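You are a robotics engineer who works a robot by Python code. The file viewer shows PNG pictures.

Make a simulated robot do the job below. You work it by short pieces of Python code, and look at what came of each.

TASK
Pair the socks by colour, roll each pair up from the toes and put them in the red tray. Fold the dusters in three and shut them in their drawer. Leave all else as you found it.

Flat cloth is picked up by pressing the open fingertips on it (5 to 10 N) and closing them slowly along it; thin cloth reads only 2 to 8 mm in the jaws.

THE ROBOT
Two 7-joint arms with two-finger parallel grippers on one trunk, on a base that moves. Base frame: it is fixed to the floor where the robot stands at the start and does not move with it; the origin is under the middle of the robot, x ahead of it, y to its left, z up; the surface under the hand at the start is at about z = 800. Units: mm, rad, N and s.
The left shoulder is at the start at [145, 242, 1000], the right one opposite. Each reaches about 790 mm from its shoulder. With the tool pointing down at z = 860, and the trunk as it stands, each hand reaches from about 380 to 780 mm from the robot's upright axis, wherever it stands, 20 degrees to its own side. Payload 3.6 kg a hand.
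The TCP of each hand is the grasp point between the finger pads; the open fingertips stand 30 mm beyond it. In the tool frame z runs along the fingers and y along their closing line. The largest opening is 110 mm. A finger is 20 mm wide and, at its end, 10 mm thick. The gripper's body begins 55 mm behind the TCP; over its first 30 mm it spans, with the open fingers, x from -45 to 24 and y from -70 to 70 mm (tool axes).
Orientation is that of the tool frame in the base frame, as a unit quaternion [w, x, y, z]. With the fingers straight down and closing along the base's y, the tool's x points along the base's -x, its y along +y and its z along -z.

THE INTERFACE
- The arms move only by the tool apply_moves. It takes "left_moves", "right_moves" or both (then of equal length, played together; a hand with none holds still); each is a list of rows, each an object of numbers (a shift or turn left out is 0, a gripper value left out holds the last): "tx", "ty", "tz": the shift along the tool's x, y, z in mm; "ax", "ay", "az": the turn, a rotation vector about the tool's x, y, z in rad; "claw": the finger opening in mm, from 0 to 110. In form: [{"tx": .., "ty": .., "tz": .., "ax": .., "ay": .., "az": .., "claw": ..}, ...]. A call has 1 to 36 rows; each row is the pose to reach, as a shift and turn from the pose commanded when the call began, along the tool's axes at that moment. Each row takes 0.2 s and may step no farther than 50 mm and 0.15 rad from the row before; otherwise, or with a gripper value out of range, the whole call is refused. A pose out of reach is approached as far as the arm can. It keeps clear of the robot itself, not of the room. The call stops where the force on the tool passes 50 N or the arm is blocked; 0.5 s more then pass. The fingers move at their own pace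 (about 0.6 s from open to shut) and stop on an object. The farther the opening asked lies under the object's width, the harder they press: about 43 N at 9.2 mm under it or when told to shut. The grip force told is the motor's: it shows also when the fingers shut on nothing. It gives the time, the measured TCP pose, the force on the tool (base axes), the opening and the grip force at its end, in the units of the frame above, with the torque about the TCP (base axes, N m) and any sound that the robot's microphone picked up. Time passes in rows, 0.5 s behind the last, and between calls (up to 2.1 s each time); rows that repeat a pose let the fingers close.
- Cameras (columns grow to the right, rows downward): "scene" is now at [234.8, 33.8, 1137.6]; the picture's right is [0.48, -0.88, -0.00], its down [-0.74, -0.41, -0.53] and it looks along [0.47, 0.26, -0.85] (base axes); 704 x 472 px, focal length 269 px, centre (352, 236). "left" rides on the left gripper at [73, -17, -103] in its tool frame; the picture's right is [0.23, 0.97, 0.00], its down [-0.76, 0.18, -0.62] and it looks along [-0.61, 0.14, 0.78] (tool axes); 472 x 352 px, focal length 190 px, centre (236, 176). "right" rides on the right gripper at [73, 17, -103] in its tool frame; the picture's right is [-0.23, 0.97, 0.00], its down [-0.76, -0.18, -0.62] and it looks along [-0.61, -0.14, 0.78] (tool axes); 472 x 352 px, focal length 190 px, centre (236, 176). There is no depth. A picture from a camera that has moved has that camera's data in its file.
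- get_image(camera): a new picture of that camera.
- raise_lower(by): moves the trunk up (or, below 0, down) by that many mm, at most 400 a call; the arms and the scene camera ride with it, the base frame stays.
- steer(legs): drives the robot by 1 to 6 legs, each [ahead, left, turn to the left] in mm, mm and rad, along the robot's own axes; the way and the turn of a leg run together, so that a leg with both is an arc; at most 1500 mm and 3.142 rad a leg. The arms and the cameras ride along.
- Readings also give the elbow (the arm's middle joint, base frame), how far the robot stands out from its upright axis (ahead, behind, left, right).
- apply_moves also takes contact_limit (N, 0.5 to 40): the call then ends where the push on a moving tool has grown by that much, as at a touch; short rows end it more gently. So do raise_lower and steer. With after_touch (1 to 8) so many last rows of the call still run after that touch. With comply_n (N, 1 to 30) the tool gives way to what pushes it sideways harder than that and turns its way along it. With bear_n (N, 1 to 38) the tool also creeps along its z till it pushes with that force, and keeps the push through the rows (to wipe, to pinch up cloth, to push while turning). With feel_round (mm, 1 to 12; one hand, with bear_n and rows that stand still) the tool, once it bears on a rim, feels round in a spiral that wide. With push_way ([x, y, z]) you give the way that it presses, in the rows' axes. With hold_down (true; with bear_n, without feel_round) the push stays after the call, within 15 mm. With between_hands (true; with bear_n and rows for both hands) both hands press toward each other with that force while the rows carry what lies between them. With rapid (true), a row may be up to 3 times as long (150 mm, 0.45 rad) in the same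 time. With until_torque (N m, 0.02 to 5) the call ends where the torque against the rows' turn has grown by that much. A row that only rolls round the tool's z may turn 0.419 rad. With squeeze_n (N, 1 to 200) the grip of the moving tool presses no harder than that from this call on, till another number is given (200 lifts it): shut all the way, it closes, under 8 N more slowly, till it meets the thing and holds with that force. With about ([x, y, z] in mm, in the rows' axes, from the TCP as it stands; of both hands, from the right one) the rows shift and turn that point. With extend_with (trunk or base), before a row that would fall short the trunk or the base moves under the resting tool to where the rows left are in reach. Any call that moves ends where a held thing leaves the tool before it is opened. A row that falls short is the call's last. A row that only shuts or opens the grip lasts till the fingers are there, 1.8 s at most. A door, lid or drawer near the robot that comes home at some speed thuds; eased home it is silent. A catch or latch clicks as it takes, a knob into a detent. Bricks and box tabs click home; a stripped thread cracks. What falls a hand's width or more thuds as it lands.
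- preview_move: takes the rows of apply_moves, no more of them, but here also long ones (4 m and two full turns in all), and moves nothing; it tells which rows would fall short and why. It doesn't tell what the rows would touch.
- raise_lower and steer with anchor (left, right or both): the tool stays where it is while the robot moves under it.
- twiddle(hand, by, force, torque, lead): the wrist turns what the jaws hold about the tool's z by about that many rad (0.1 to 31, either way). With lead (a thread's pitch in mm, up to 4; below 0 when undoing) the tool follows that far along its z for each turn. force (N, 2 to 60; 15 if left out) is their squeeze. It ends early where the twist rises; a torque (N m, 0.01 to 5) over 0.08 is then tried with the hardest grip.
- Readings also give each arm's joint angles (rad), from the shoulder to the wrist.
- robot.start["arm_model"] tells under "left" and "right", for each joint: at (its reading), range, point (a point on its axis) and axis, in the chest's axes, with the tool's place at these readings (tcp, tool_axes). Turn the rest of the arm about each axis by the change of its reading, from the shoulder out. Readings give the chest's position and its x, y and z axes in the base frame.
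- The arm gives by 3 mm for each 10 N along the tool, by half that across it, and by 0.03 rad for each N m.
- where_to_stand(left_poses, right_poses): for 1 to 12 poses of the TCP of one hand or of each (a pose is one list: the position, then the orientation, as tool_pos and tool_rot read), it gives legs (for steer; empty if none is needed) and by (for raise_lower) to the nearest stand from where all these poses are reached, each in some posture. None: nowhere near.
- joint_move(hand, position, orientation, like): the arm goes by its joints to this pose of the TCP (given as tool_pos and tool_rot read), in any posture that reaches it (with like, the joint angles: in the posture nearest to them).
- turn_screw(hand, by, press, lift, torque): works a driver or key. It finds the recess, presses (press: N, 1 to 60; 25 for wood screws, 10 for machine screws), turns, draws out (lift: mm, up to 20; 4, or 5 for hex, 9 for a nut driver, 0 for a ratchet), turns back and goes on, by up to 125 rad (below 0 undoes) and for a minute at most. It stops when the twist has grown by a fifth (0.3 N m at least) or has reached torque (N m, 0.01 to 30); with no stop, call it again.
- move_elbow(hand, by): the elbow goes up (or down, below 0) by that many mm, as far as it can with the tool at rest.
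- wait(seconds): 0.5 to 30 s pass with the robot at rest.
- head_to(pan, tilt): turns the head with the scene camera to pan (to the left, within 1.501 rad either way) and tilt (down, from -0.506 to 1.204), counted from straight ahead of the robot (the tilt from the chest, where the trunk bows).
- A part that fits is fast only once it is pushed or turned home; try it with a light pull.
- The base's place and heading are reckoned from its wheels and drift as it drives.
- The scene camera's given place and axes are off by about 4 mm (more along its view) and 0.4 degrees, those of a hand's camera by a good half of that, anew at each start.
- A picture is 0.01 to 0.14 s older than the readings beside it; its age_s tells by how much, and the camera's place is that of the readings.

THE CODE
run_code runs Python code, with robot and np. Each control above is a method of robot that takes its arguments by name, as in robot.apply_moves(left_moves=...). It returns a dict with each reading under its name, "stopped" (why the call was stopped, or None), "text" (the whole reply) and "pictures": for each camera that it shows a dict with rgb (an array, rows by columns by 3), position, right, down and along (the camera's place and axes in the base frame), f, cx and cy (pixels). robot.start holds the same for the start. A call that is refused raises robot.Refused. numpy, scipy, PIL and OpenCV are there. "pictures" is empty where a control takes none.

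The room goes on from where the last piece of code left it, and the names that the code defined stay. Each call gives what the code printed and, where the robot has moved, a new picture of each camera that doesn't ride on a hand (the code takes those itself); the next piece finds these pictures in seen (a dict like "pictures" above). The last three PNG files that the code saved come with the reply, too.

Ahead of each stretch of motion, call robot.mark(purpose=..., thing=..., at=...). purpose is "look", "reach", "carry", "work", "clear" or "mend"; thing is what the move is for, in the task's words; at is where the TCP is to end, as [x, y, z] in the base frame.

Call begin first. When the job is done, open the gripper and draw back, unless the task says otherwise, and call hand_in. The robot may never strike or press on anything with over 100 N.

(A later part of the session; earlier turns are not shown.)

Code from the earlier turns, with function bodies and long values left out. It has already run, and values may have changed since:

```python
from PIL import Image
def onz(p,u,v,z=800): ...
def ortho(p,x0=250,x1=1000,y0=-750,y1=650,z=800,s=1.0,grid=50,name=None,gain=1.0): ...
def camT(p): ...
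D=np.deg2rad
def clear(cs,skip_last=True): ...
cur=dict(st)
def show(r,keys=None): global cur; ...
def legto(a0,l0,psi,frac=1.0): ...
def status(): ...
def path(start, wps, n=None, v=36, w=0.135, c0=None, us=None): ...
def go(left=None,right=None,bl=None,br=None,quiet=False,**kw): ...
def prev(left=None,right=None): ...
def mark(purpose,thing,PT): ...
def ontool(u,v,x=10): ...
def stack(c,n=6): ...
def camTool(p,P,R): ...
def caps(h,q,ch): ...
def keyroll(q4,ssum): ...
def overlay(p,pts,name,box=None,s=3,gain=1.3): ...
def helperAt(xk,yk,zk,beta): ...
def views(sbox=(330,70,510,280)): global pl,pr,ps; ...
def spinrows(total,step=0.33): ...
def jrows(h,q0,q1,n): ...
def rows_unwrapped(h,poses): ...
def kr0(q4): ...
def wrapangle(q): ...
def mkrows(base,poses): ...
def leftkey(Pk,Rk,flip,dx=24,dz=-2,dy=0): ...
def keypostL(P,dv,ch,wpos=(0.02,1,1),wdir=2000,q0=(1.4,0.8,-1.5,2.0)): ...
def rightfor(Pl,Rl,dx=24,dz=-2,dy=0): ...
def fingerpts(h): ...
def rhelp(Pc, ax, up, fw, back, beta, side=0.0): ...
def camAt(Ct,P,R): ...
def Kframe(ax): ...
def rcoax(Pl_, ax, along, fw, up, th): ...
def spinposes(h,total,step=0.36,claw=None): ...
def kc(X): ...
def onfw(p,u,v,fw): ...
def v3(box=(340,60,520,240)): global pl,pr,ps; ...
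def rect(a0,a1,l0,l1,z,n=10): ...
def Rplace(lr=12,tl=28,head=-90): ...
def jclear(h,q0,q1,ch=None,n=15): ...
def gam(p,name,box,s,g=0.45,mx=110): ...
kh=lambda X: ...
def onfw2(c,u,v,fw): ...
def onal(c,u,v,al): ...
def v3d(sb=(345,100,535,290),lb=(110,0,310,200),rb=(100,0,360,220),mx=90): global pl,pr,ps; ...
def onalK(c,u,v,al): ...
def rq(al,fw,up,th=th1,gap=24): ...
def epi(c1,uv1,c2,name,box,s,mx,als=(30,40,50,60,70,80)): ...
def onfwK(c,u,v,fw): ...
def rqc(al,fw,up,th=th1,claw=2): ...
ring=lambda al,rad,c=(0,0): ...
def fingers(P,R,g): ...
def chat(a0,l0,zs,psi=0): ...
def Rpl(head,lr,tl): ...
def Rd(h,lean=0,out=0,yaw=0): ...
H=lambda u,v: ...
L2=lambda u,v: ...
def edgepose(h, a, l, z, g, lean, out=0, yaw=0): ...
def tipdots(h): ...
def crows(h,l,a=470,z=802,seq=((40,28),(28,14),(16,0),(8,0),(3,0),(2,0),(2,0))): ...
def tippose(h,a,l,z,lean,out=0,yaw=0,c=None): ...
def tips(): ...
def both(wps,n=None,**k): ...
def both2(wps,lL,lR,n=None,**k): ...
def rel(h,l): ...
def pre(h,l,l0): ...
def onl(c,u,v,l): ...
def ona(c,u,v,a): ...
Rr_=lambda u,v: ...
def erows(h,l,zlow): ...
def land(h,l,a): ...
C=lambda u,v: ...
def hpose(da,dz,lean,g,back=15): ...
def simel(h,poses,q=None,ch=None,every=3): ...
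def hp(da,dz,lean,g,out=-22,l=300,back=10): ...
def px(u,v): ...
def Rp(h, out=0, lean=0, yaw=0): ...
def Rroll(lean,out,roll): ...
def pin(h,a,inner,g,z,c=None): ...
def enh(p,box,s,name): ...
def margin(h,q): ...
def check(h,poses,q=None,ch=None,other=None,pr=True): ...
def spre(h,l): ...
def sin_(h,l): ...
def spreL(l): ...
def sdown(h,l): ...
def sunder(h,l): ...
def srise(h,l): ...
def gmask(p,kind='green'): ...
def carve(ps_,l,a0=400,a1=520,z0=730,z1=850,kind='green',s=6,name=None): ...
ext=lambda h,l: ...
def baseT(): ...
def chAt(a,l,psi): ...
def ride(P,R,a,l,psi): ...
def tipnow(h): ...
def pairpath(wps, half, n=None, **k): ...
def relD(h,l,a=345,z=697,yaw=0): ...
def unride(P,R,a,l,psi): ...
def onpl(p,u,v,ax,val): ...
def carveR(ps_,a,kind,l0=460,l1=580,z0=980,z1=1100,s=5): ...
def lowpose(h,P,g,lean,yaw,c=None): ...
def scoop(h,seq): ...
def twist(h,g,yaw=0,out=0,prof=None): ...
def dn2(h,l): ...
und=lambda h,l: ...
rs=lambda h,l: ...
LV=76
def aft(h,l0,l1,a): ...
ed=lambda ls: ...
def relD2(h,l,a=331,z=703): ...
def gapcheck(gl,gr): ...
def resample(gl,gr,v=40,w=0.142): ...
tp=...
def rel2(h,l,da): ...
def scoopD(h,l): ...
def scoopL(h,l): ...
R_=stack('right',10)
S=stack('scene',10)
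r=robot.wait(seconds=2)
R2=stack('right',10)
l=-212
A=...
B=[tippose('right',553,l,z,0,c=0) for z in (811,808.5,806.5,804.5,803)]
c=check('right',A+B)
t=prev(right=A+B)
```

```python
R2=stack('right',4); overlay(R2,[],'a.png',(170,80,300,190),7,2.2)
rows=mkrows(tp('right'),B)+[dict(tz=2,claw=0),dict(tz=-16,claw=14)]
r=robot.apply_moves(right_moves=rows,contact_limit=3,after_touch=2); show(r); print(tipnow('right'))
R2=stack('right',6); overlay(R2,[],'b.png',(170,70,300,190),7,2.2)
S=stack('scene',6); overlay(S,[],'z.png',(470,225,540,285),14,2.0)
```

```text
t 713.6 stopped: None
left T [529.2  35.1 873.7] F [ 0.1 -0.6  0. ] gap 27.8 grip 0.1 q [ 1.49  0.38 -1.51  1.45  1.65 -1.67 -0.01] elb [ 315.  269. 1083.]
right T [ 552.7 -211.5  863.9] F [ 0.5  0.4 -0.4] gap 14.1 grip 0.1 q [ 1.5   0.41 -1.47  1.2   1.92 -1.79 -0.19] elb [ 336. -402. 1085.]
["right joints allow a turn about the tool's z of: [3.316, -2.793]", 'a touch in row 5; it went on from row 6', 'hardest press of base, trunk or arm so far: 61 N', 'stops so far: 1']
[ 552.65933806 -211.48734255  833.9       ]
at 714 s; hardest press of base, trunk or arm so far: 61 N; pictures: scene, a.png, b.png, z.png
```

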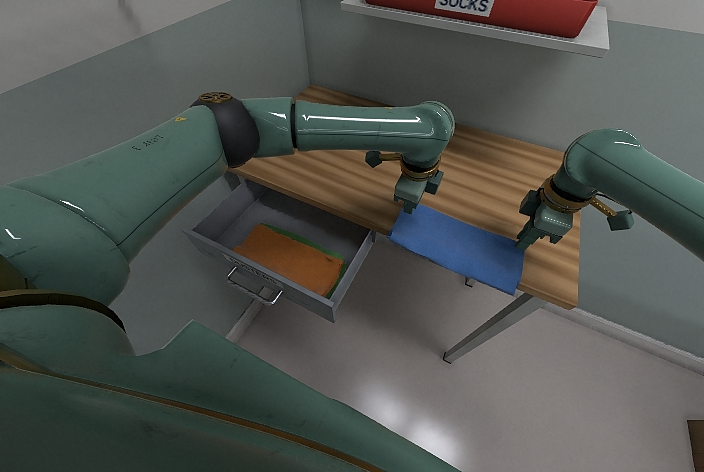

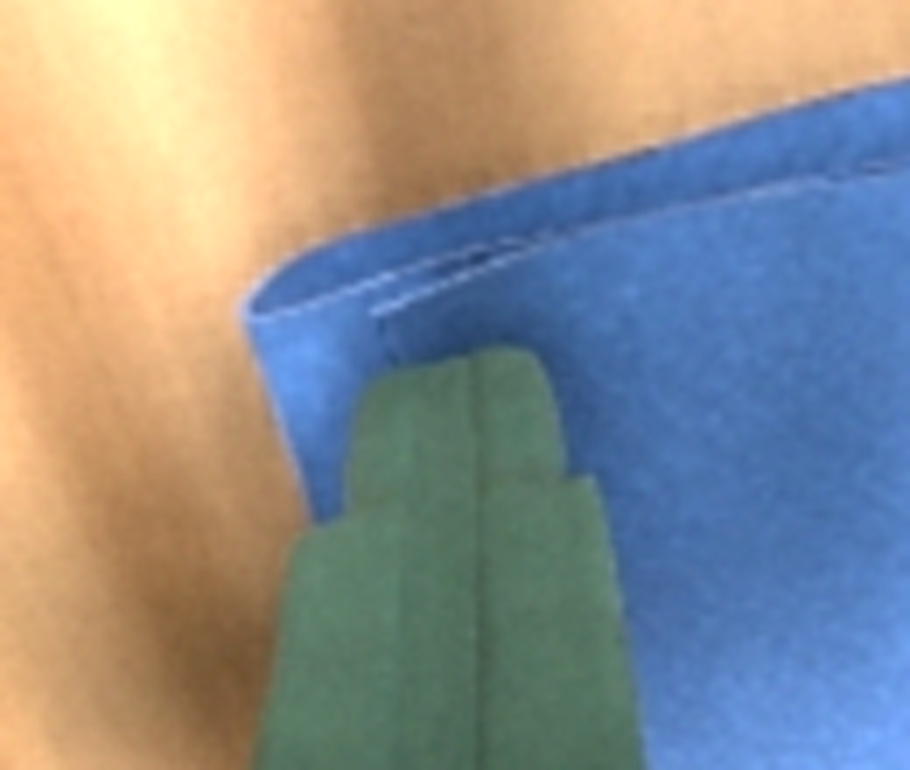

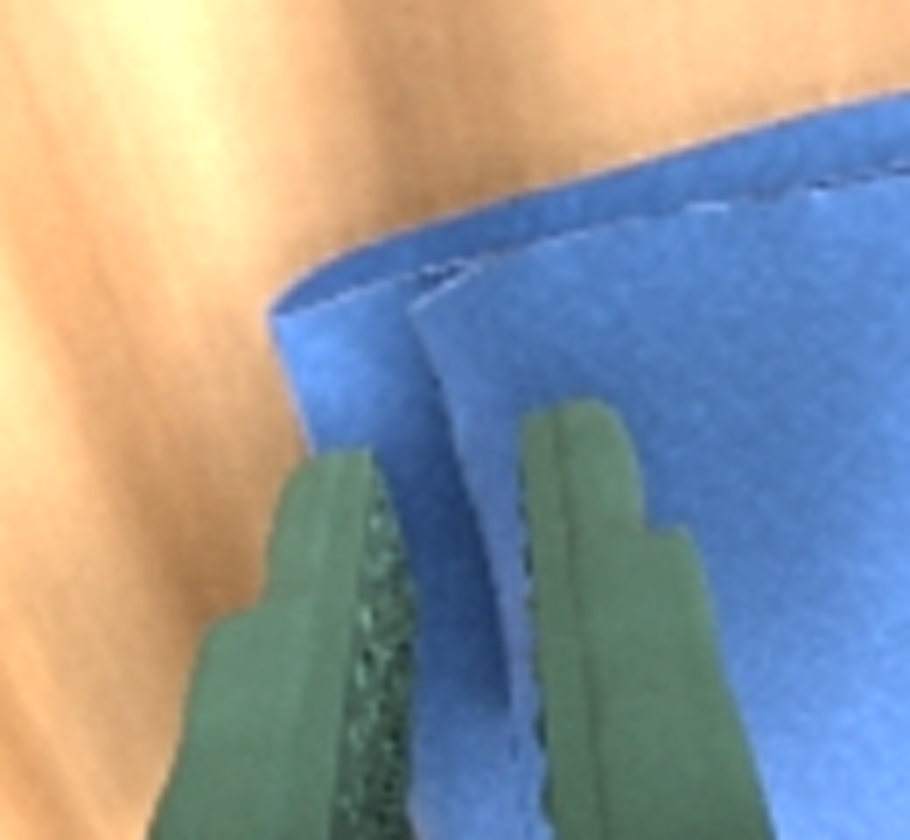

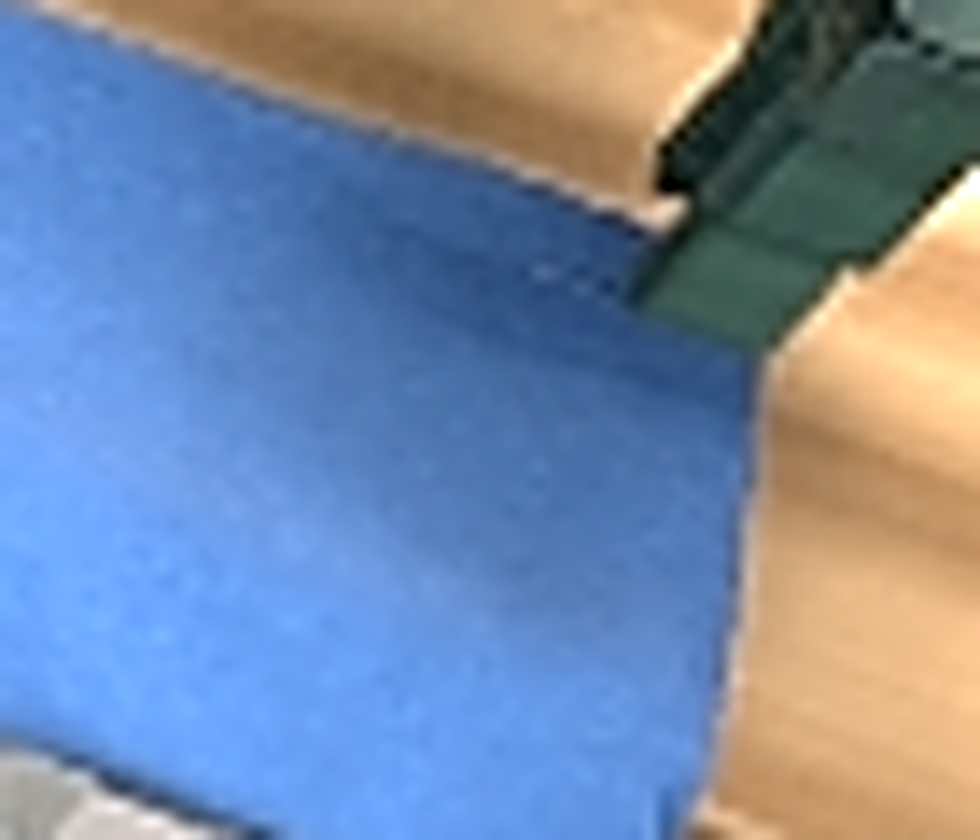

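```python
G={}
for h,l0,l1,a,c0 in (('left',35,5,525,28),('right',-211,-187,538,14)):
    G[h]=path(tp(h),[edgepose(h,a-22,l0*0.8+l1*0.2,858,36,22),edgepose(h,445,(l0+l1)/2,850,52,40),edgepose(h,402,l1,805,70,60),edgepose(h,405,l1,770,80,72),edgepose(h,425,l1,762,78,LV)],c0=c0,n=14)
gl,gr=G['left'],G['right']
cl=check('left',gl); cr=check('right',gr); t=prev(gl,gr); gc=gapcheck(gl,gr)
st=max(np.linalg.norm(np.diff(np.array([tp(h)[0]]+[x[0] for x in G[h]]),axis=0),axis=1).max() for h in G); print(st)
if cl[1]<1 and cr[1]<1 and cl[3]>-0.1 and cr[3]>-0.1 and 'every row' in t and gc[1]<0.148 and st<49:
    mark('reach','blue duster',gl[-1][0]); go(gl,gr)
    S=stack('scene',4); R_=stack('right',4); L=stack('left',4)
    Image.fromarray(np.clip(np.hstack([L['rgb'],R_['rgb']])*1.5,0,255).astype(np.uint8)).resize((1888,704)).save('h.png')
    a=carve([S,L],5,420,520,750,850,'blue',6); b=carve([S,R_],-187,420,520,750,850,'blue',6)
    Image.fromarray(np.hstack([a,b])).save('c.png')
```

```text
chk left 14 err 0.0 jmargin (0.33, 4) q2min 0.35 swivel (-10, -5, -5) {'drawer': 21, 'dsideR': 27} [ 1.16  0.35 -2.06  1.9   0.24 -2.12  1.15]
chk right 14 err 0.0 jmargin (0.21, 4) q2min 0.43 swivel (-10, -4, -6) {} [ 1.08  0.55 -2.01  2.    0.11 -2.08  1.11]
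preview: every row is in reach
armgap 72 max turn 0.115
31.167853612775506
t 716.9 stopped: None
left T [405.3   5.1 807.5] F [-0.2 -1.5  0.2] gap 78.9 grip 0.0 q [ 1.15  0.36 -2.06  1.91  0.22 -2.11  1.14] elb [265. 263. 976.]
right T [ 405.6 -186.4  807.4] F [ 1.4  1.2 -0.6] gap 79.0 grip 0.0 q [ 1.08  0.56 -2.    2.01  0.11 -2.08  1.1 ] elb [ 260. -447.  975.]
["left joints allow a turn about the tool's z of: [4.887, -3.316]", "right joints allow a turn about the tool's z of: [3.491, -4.887]", 'hardest press of base, trunk or arm so far: 61 N', 'stops so far: 1']
at 717 s; hardest press of base, trunk or arm so far: 61 N; pictures: scene, h.png, c.png
```

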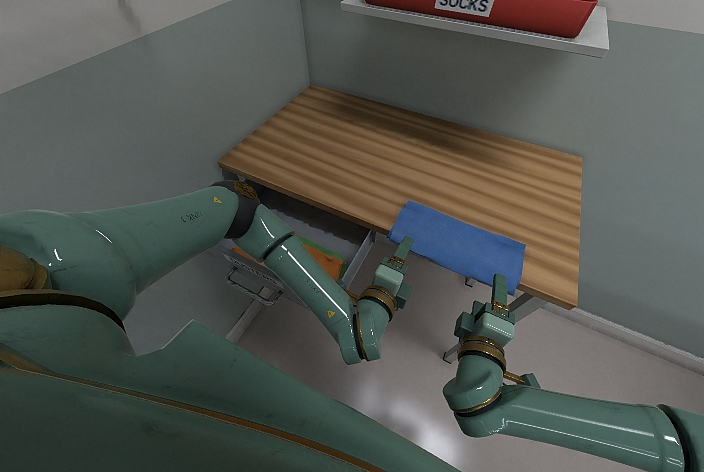

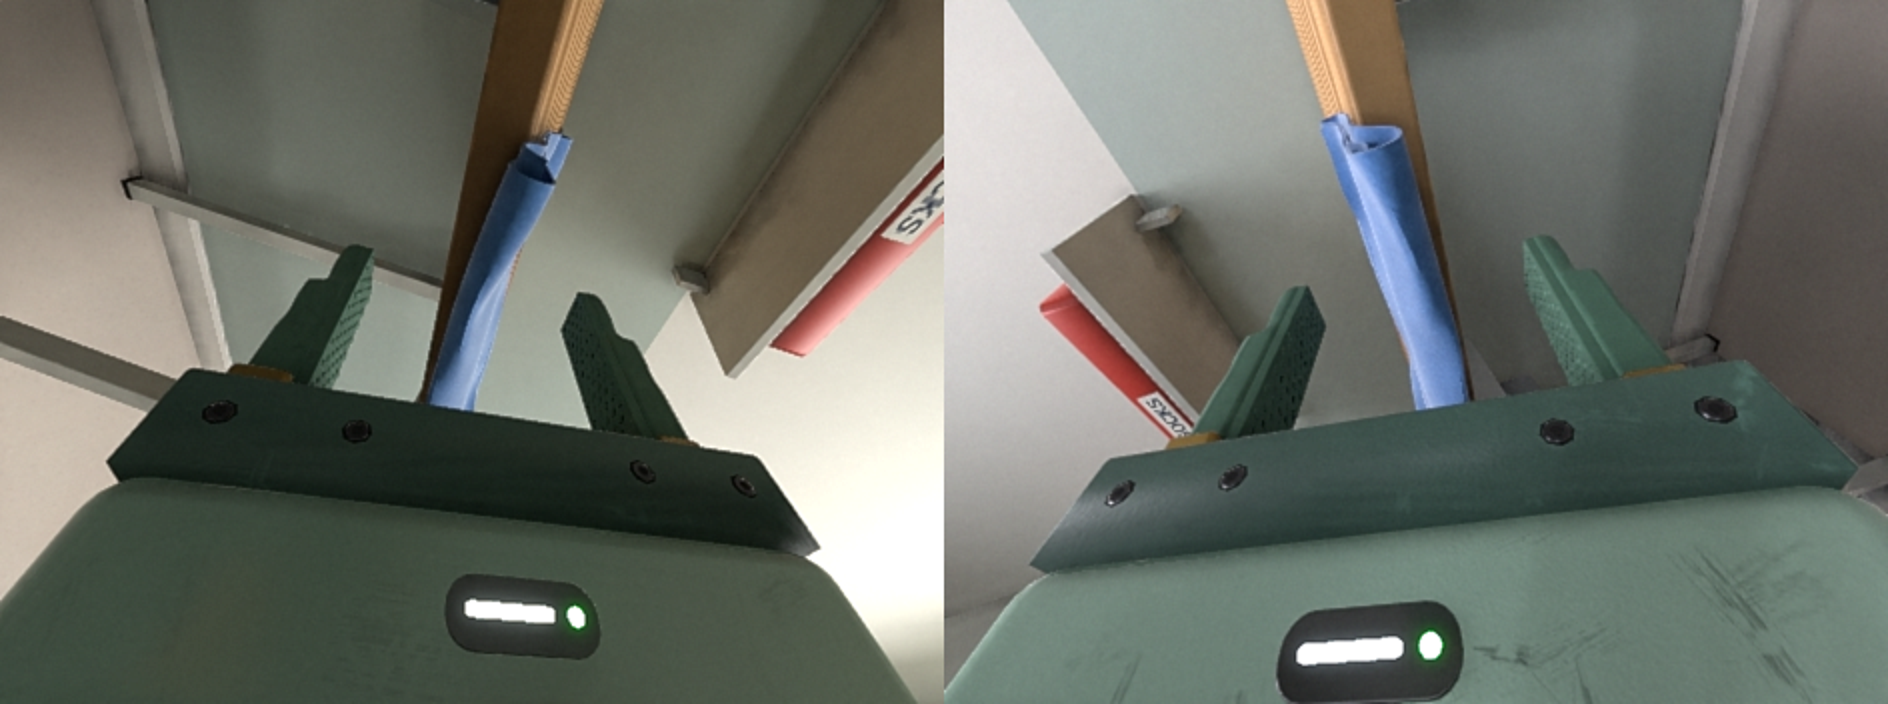

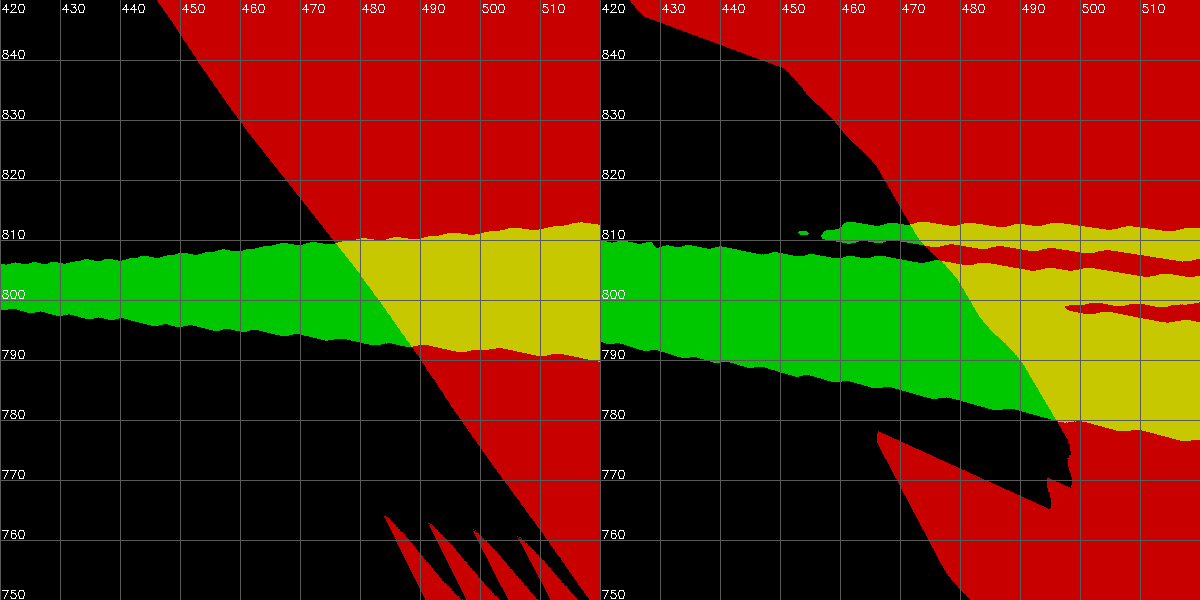

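```python
def scoop(h,l,dz): 
    return [edgepose(h,a,l,z+d,g-d,76) for a,z,g,d in [(433,768,70,dz),(446,775,60,dz),(459,777,54,dz),(468,779,52,dz),(469.5,784,46,dz*0.6),(469.5,790,40,0),(469.5,796,32,0),(469.5,799,22,0),(469.5,800,14,0)]]
gl=scoop('left',5,0); gr=scoop('right',-187,-3)
cl=check('left',gl); cr=check('right',gr); t=prev(gl,gr); gc=gapcheck(gl,gr)
if cl[1]<1 and cr[1]<1 and cl[3]>-0.1 and cr[3]>-0.1 and 'every row' in t:
    mark('reach','blue duster',gl[-1][0]); go(gl,gr)
    R_=stack('right',3); L=stack('left',3)
    Image.fromarray(np.clip(np.hstack([L['rgb'],R_['rgb']])*1.5,0,255).astype(np.uint8)).resize((1888,704)).save('h.png')
```

```text
chk left 9 err 0.0 jmargin (0.5, 3) q2min 0.34 swivel (-5, 1, 0) {'drawer': 26, 'dsideR': 29} [ 1.24  0.34 -2.06  1.84  0.25 -1.99  1.12]
chk right 9 err 0.0 jmargin (0.52, 4) q2min 0.54 swivel (-5, 0, 0) {} [ 1.17  0.54 -2.    1.94  0.14 -1.97  1.08]
preview: every row is in reach
armgap 72 max turn 0.004
t 719.0 stopped: None
left T [442.    4.7 813.1] F [-0.2 -1.5  0.3] gap 14.1 grip 0.0 q [ 1.23  0.34 -2.06  1.84  0.25 -2.    1.12] elb [281. 259. 996.]
right T [ 442.5 -186.9  813.7] F [ 1.3  1.4 -0.5] gap 14.1 grip 0.1 q [ 1.16  0.54 -1.99  1.94  0.14 -1.98  1.07] elb [ 276. -443.  991.]
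["left joints allow a turn about the tool's z of: [4.712, -3.491]", "right joints allow a turn about the tool's z of: [3.491, -4.712]", 'hardest press of base, trunk or arm so far: 61 N', 'stops so far: 1']
at 719 s; hardest press of base, trunk or arm so far: 61 N; pictures: scene, h.png
```

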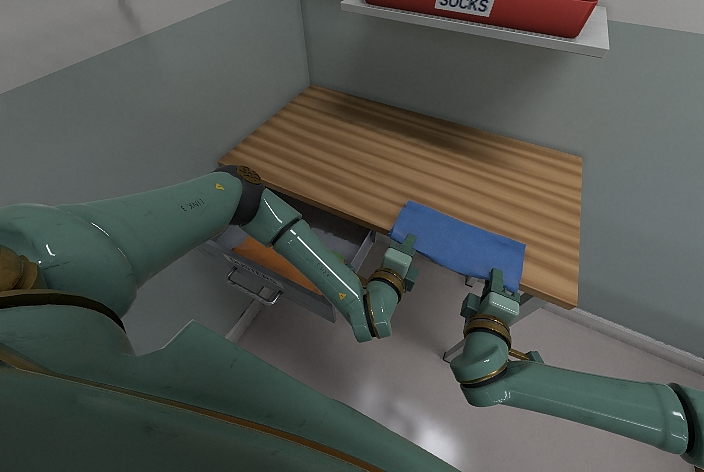

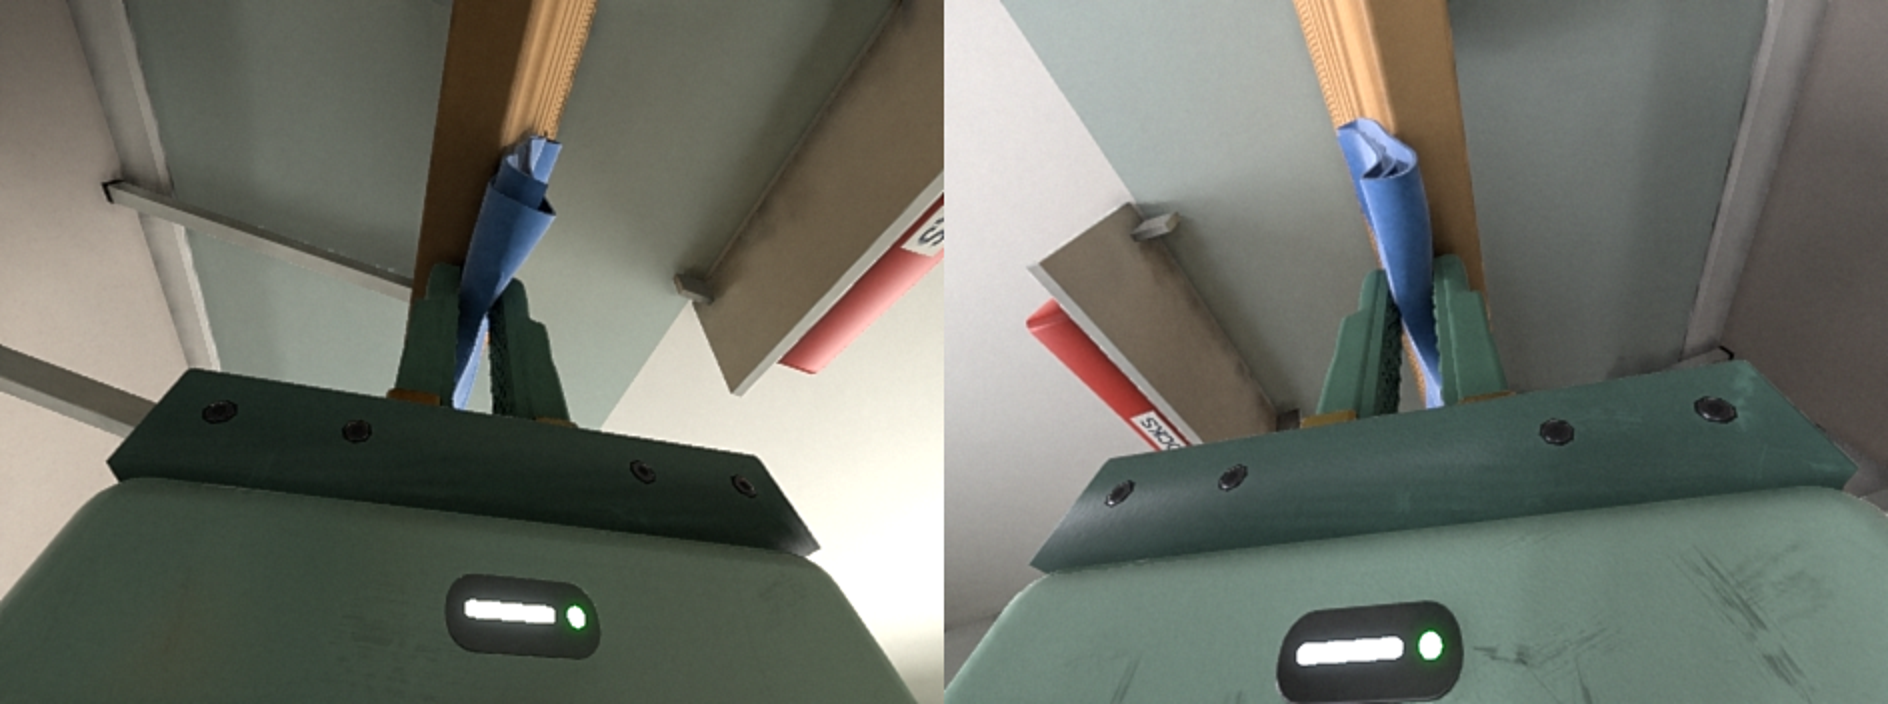

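```python
gl=[edgepose('left',469.5,5,801,7,76)[:2]+(0,)]*3; gr=[edgepose('right',469.5,-187,801,7,76)[:2]+(0,)]*3
mark('reach','blue duster',gl[-1][0]); go(gl,gr,squeeze_n=20)
R_=stack('right',3); L=stack('left',3)
Image.fromarray(np.clip(np.hstack([L['rgb'],R_['rgb']])*1.5,0,255).astype(np.uint8)).resize((1888,704)).save('h0.png')
if 2.5<cur['left_finger_gap']<9 and 2.5<cur['right_finger_gap']<9 and min(cur['left_gripper_force'],cur['right_gripper_force'])>12:
    cc=-91
    gl,gr=pairpath([(466,cc,828,70,0),(471,cc,872,54,0),(466,cc,918,36,0),(457,cc,940,24,0)],95.5,v=26,w=0.12)
    cl=check('left',gl); cr=check('right',gr); t=prev(gl,gr); gc=gapcheck(gl,gr)
    if cl[1]<1 and cr[1]<1 and cl[3]>-0.1 and cr[3]>-0.1 and 'every row' in t:
        mark('carry','blue duster',gl[-1][0]); go(gl,gr)
        R_=stack('right',3); L=stack('left',3); S=stack('scene',3)
        Image.fromarray(np.clip(np.hstack([L['rgb'],R_['rgb']])*1.5,0,255).astype(np.uint8)).resize((1888,704)).save('h.png')
        overlay(S,[],'z.png',(340,150,600,330),4,1.6)
```

```text
t 719.9 stopped: None
left T [441.4   5.2 812.3] F [-1.  -1.9  1.2] gap 3.2 grip 42.7 q [ 1.23  0.34 -2.06  1.84  0.24 -2.    1.12] elb [280. 259. 995.]
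right T [ 440.4 -187.2  811.4] F [ 1.6  1.6 -0.5] gap 3.4 grip 40.2 q [ 1.16  0.55 -2.    1.94  0.12 -1.97  1.08] elb [ 275. -443.  991.]
["left joints allow a turn about the tool's z of: [4.712, -3.316]", "right joints allow a turn about the tool's z of: [3.491, -4.712]", 'hardest press of base, trunk or arm so far: 61 N', 'stops so far: 1']
chk left 10 err 0.0 jmargin (0.41, 4) q2min 0.36 swivel (-2, 0, -1) {'drawer': 54, 'dsideR': 45} [ 1.7   0.45 -1.57  1.98  1.7  -1.86  0.52]
chk right 10 err 0.0 jmargin (0.28, 4) q2min 0.56 swivel (-3, -2, -2) {} [ 1.67  0.66 -1.54  2.11  1.7  -1.88  0.51]
preview: every row is in reach
armgap 71 max turn 0.112
t 722.2 stopped: None
left T [444.7   4.6 967.8] F [ 0.1 -2.2 -0.5] gap 3.5 grip 22.7 q [ 1.7   0.45 -1.56  1.98  1.7  -1.87  0.53] elb [ 316.  290. 1142.]
right T [ 444.7 -186.3  967.9] F [ 0.8  2.7 -0.3] gap 3.5 grip 22.4 q [ 1.69  0.66 -1.56  2.11  1.69 -1.86  0.52] elb [ 313. -472. 1143.]
["left joints allow a turn about the tool's z of: [3.491, -2.443]", "right joints allow a turn about the tool's z of: [2.443, -3.491]", 'hardest press of base, trunk or arm so far: 61 N', 'stops so far: 1']
at 723 s; hardest press of base, trunk or arm so far: 61 N; pictures: scene, h0.png, h.png, z.png
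```

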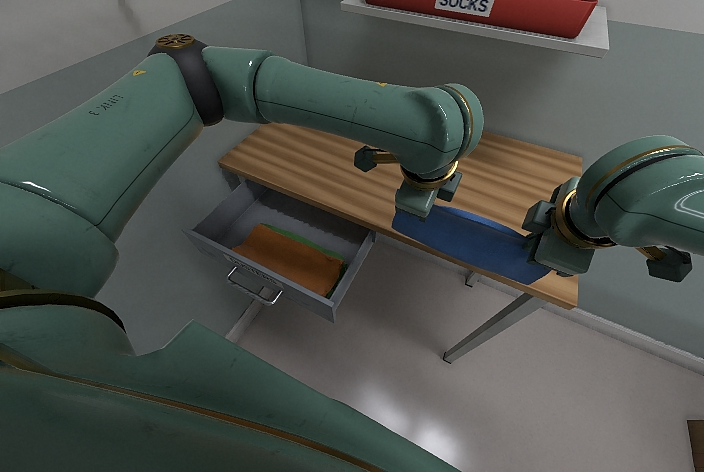

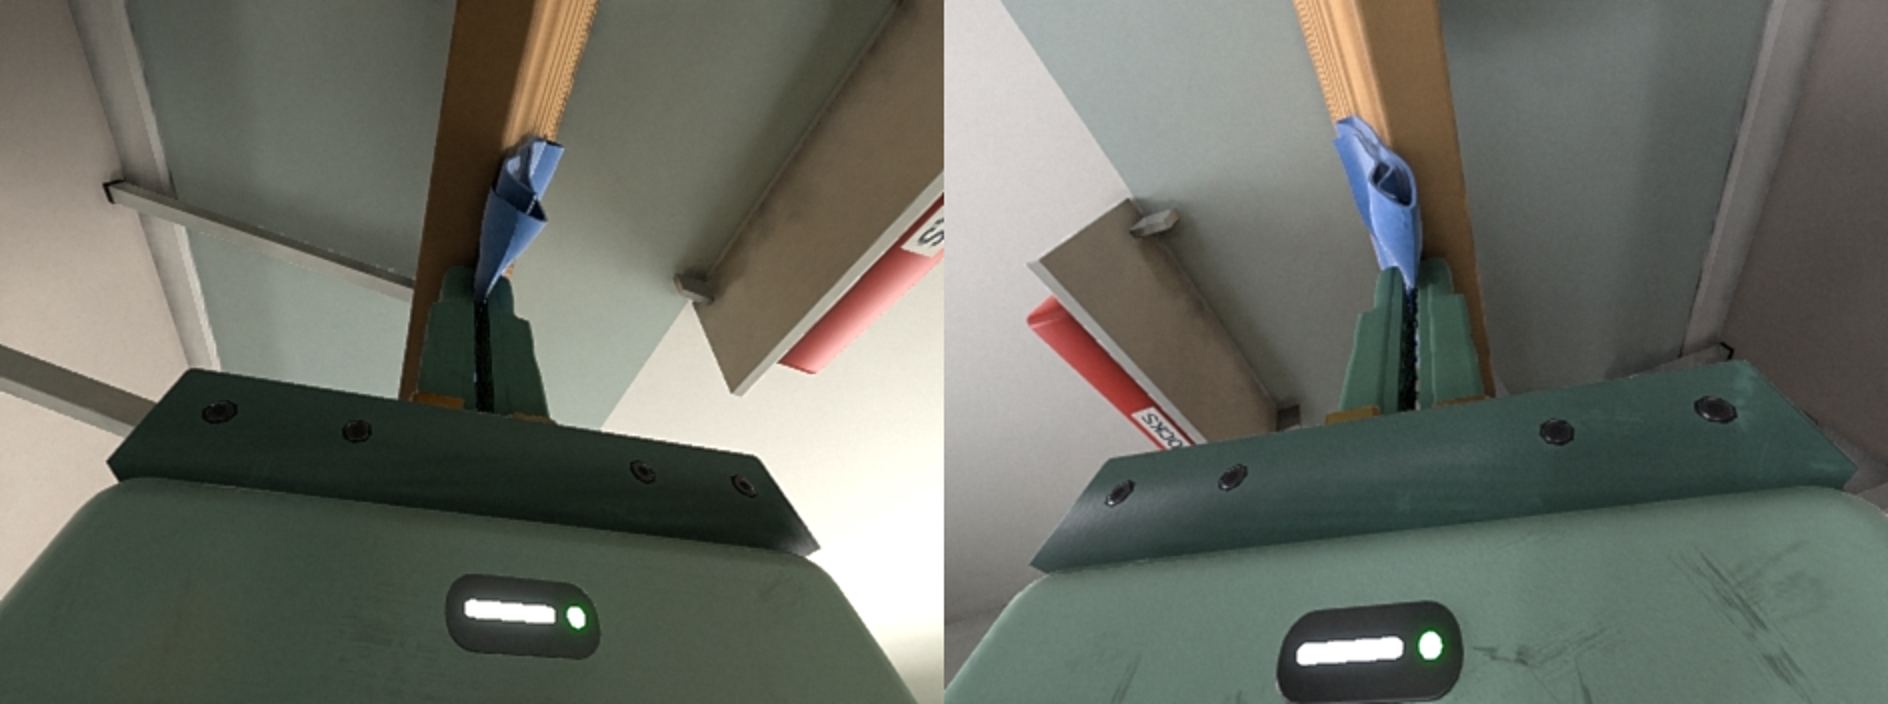

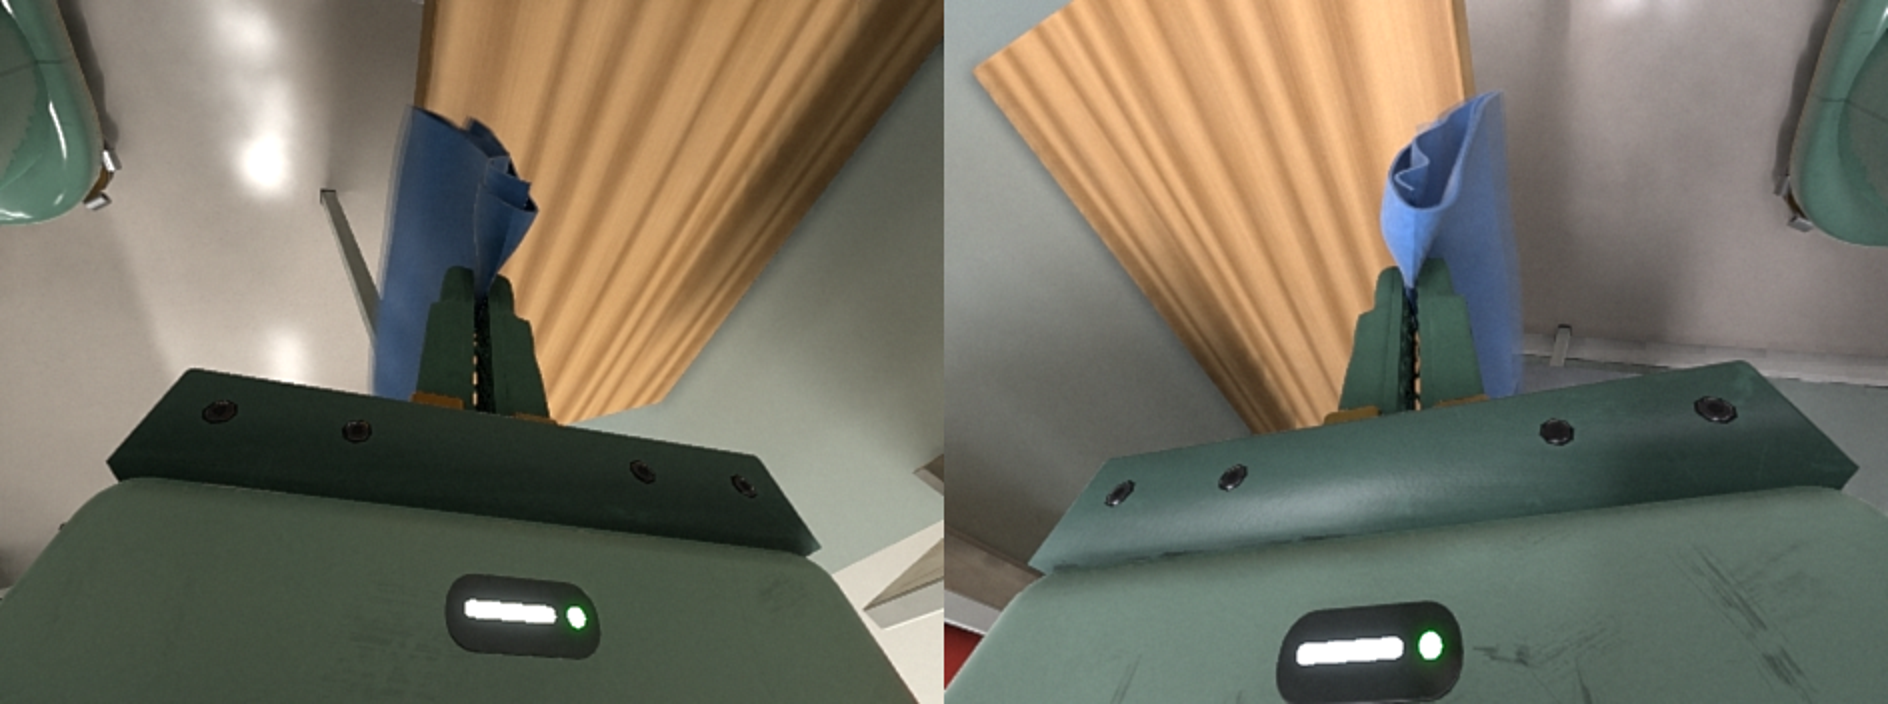

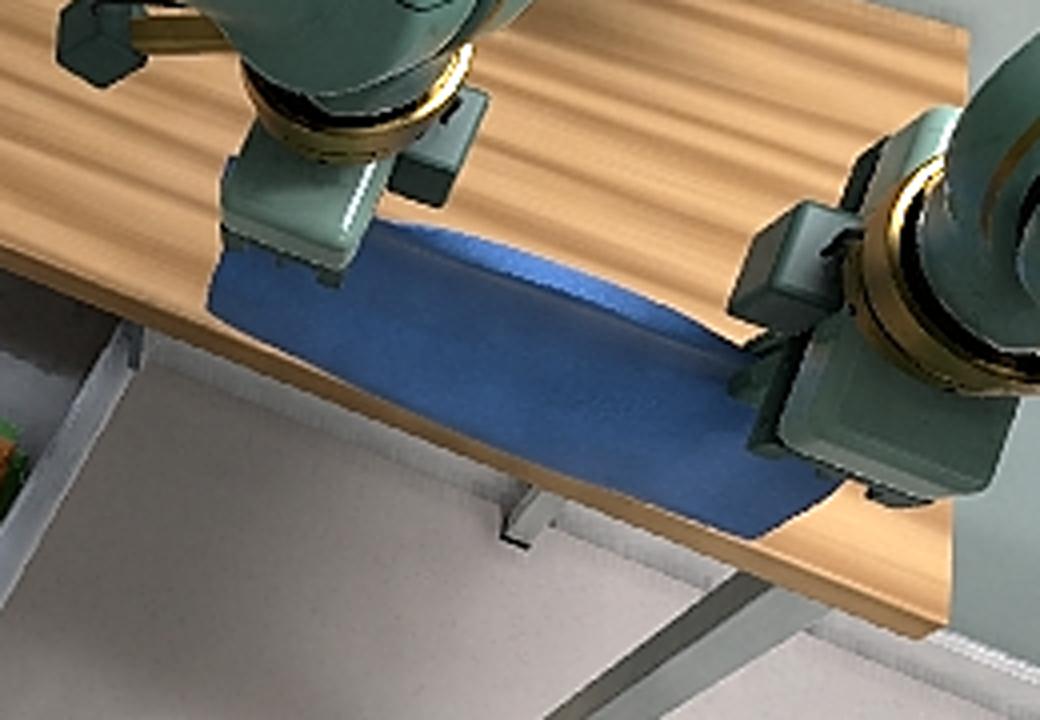

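```python
stand=(15,-122,D(38)); ch=chAt(*stand)
ok=True
for h in ('left','right'):
    q=np.array(cur[h+'_joint angles'])
    a0,l0,p0=baseT()
    for f in (0.25,0.5,0.75,1.0):
        s_=(a0+(15-a0)*f,l0+(-122-l0)*f,p0+(D(38)-p0)*f)
        cl_=clear(caps(h,q,chAt(*s_))); print(h,f,{k:v for k,v in cl_.items() if v<120})
        if min(v for k,v in cl_.items() if k!='towel')<40: ok=False
print(ride(*tp('left'),*stand)[0],ride(*tp('right'),*stand)[0])
leg=legto(*stand); print(leg,ok)
if ok:
    mark('carry','blue duster',ride(*tp('left'),*stand)[0])
    r=robot.steer(legs=[leg]); show(r); status(); print(tipnow('left'),tipnow('right'))
    S=stack('scene',4); R_=stack('right',3); L=stack('left',3)
    ortho(camT(S),230,520,70,540,697,2.2,50,'o.png',1.6)
    Image.fromarray(np.clip(np.hstack([L['rgb'],R_['rgb']])*1.5,0,255).astype(np.uint8)).resize((1888,704)).save('h.png')
```

```text
left 0.25 {'towel': 84, 'rail': 99}
left 0.5 {'towel': 53, 'rail': 72}
left 0.75 {'towel': 34, 'rail': 55}
left 1.0 {'towel': 26, 'rail': 49}
right 0.25 {}
right 0.5 {}
right 0.75 {}
right 1.0 {}
[364.1922484  235.08474297 967.8       ] [476.71536325  80.88672539 967.9       ]
[44.849862553921, -63.73645624374247, 0.6302251157578453] True
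t 725.5 stopped: None
left T [370.5 230.3 967.3] F [ 1.6 -2.4 -0.3] gap 3.5 grip 22.7 q [ 1.69  0.45 -1.57  1.98  1.69 -1.87  0.53] elb [ 100.  389. 1142.]
right T [481.5  75.  968.3] F [-0.8  2.6 -0.4] gap 3.5 grip 22.2 q [ 1.69  0.66 -1.56  2.11  1.69 -1.86  0.52] elb [ 540. -233. 1143.]
['hardest press of base, trunk or arm so far: 61 N', 'stops so far: 1']
left swivel -2 {'shelf': 340, 'tray': 353, 'brL': 451, 'brR': 555, 'wallL': 149, 'wallB': 582, 'table': 245, 'towel': 27, 'rail': 51, 'drawer': 185, 'handle': 250, 'dsideR': 202, 'dsideL': 306}
right swivel -1 {'shelf': 155, 'tray': 184, 'brL': 387, 'brR': 267, 'wallL': 485, 'wallB': 390, 'table': 199, 'towel': 366, 'rail': 392, 'drawer': 257, 'handle': 346, 'dsideR': 167, 'dsideL': 444}
gap 72 base [  15. -116.    0.] 0.652
[380.63577536 237.39885943 939.96845617] [491.40616835  82.20730435 940.93274361]
at 726 s; hardest press of base, trunk or arm so far: 61 N; pictures: scene, o.png, h.png
```

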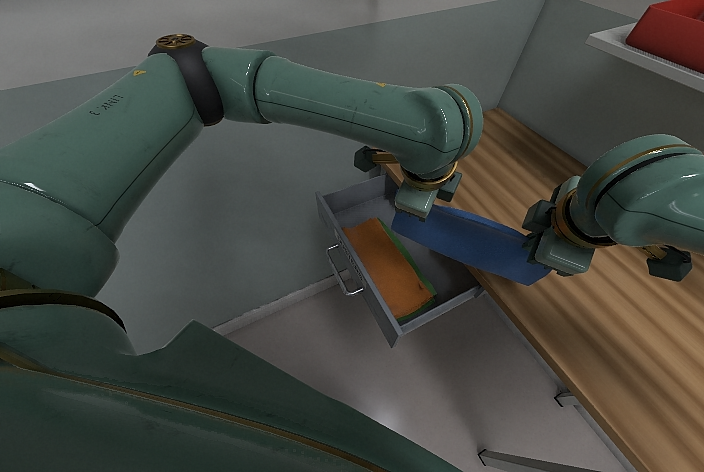

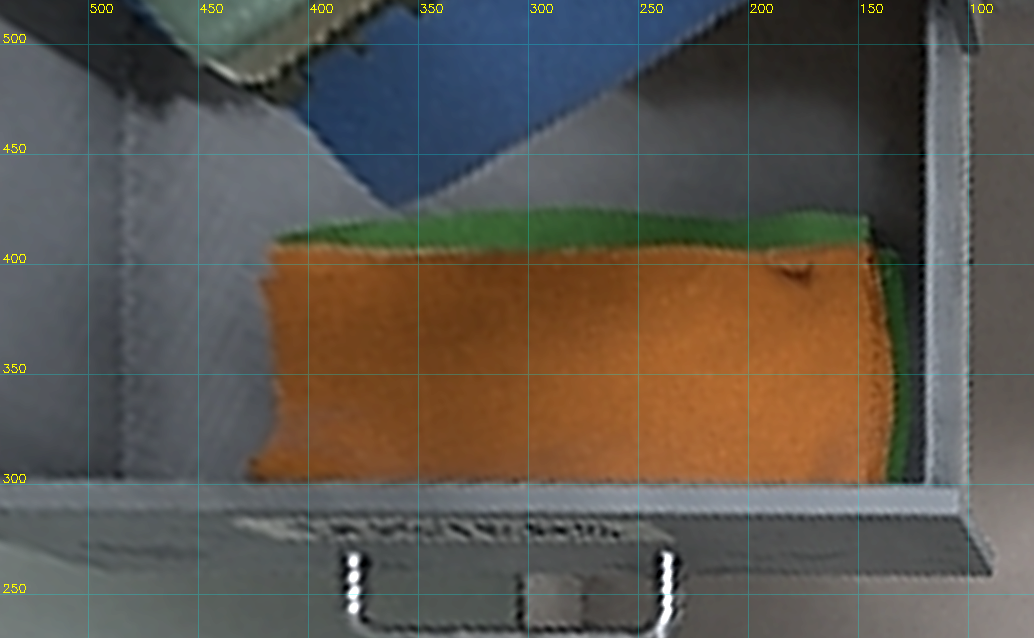

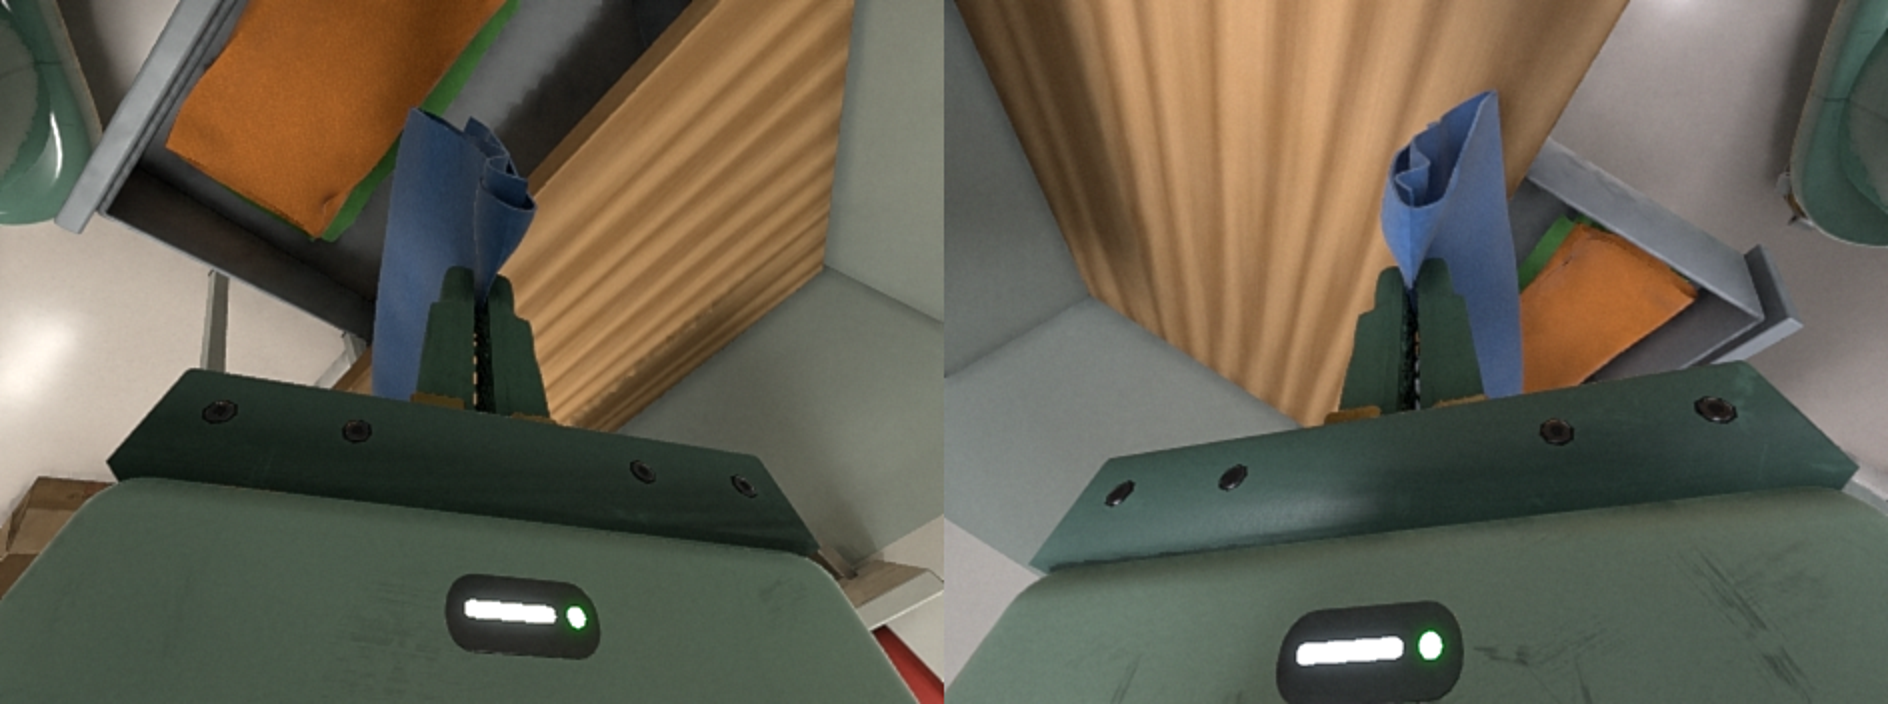

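```python
gl,gr=pairpath([(427,250,925,16,12),(429,278,866,9,0),(432,278,812,6,0),(431,278,793,5,0),(412,278,775,3,0),(381,278,748,0,0),(350,278,722,-3,0)],95.3,v=26,w=0.11)
cl=check('left',gl); cr=check('right',gr); t=prev(gl,gr); gc=gapcheck(gl,gr); print(len(gl))
print([ (x[0]+30*x[1][:,2]).round().tolist() for x in gr])
```

```text
chk left 19 err 0.0 jmargin (0.55, 4) q2min 0.29 swivel (-13, -2, -9) {'table': 40, 'towel': 4, 'rail': 49, 'drawer': 37, 'handle': 73} [ 1.28  0.42 -1.46  1.11  1.71 -1.63 -1.02]
chk right 19 err 0.0 jmargin (0.42, 4) q2min 0.07 swivel (-9, 4, -9) {'table': 40, 'drawer': 37, 'dsideR': 56} [ 1.31  0.07 -1.69  1.32  1.68 -1.57  0.86]
preview: every row is in reach
armgap 71 max turn 0.093
19
[[489.0, 87.0, 940.0], [484.0, 96.0, 940.0], [477.0, 108.0, 939.0], [468.0, 123.0, 937.0], [459.0, 138.0, 933.0], [451.0, 150.0, 928.0], [444.0, 161.0, 922.0], [436.0, 171.0, 906.0], [431.0, 180.0, 885.0], [429.0, 183.0, 863.0], [431.0, 183.0, 839.0], [432.0, 183.0, 814.0], [430.0, 183.0, 791.0], [411.0, 183.0, 774.0], [393.0, 183.0, 758.0], [377.0, 183.0, 744.0], [364.0, 183.0, 733.0], [355.0, 183.0, 726.0], [350.0, 183.0, 722.0]]
at 726 s; hardest press of base, trunk or arm so far: 61 N; pictures: scene
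```

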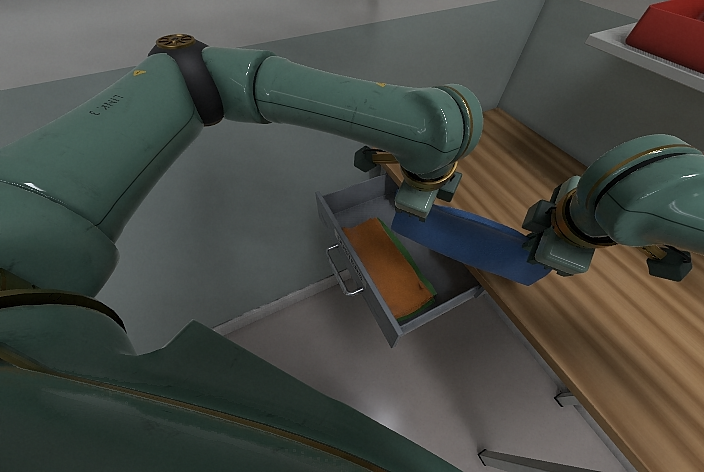

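```python
if cl[1]<1 and cr[1]<1 and cl[3]>-0.1 and cr[3]>-0.1 and 'every row' in t:
    mark('carry','blue duster',gl[-1][0]); go(gl,gr)
    S=stack('scene',4); R_=stack('right',3); L=stack('left',3)
    ortho(camT(S),230,520,70,540,705,2.2,50,'o.png',1.6)
    Image.fromarray(np.clip(np.hstack([L['rgb'],R_['rgb']])*1.5,0,255).astype(np.uint8)).resize((1888,704)).save('h.png')
    a=ortho(camT(L),260,480,330,470,703,4,10,None,1.8); b=ortho(camT(R_),260,480,100,240,703,4,10,None,1.8)
    Image.fromarray(np.hstack([a,b])).save('o2.png'); print(tipnow('left'),tipnow('right'))
```

```text
t 729.8 stopped: None
left T [351.7 372.4 751.6] F [ 0.5 -1.5 -0.3] gap 3.4 grip 22.5 q [ 1.26  0.42 -1.43  1.12  1.7  -1.65 -1.01] elb [  83.  365. 1022.]
right T [351.7 183.1 751.5] F [ 0.1  1.8 -0.2] gap 3.5 grip 22.3 q [ 1.31  0.06 -1.7   1.32  1.68 -1.56  0.86] elb [ 447.  -82. 1022.]
["left joints allow a turn about the tool's z of: [1.92, -4.014]", "right joints allow a turn about the tool's z of: [2.094, -3.84]", 'hardest press of base, trunk or arm so far: 61 N', 'stops so far: 1']
[350.14175728 372.19121102 721.63886317] [350.28628492 183.11379433 721.53344793]
at 730 s; hardest press of base, trunk or arm so far: 61 N; pictures: scene, o.png, h.png, o2.png
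```

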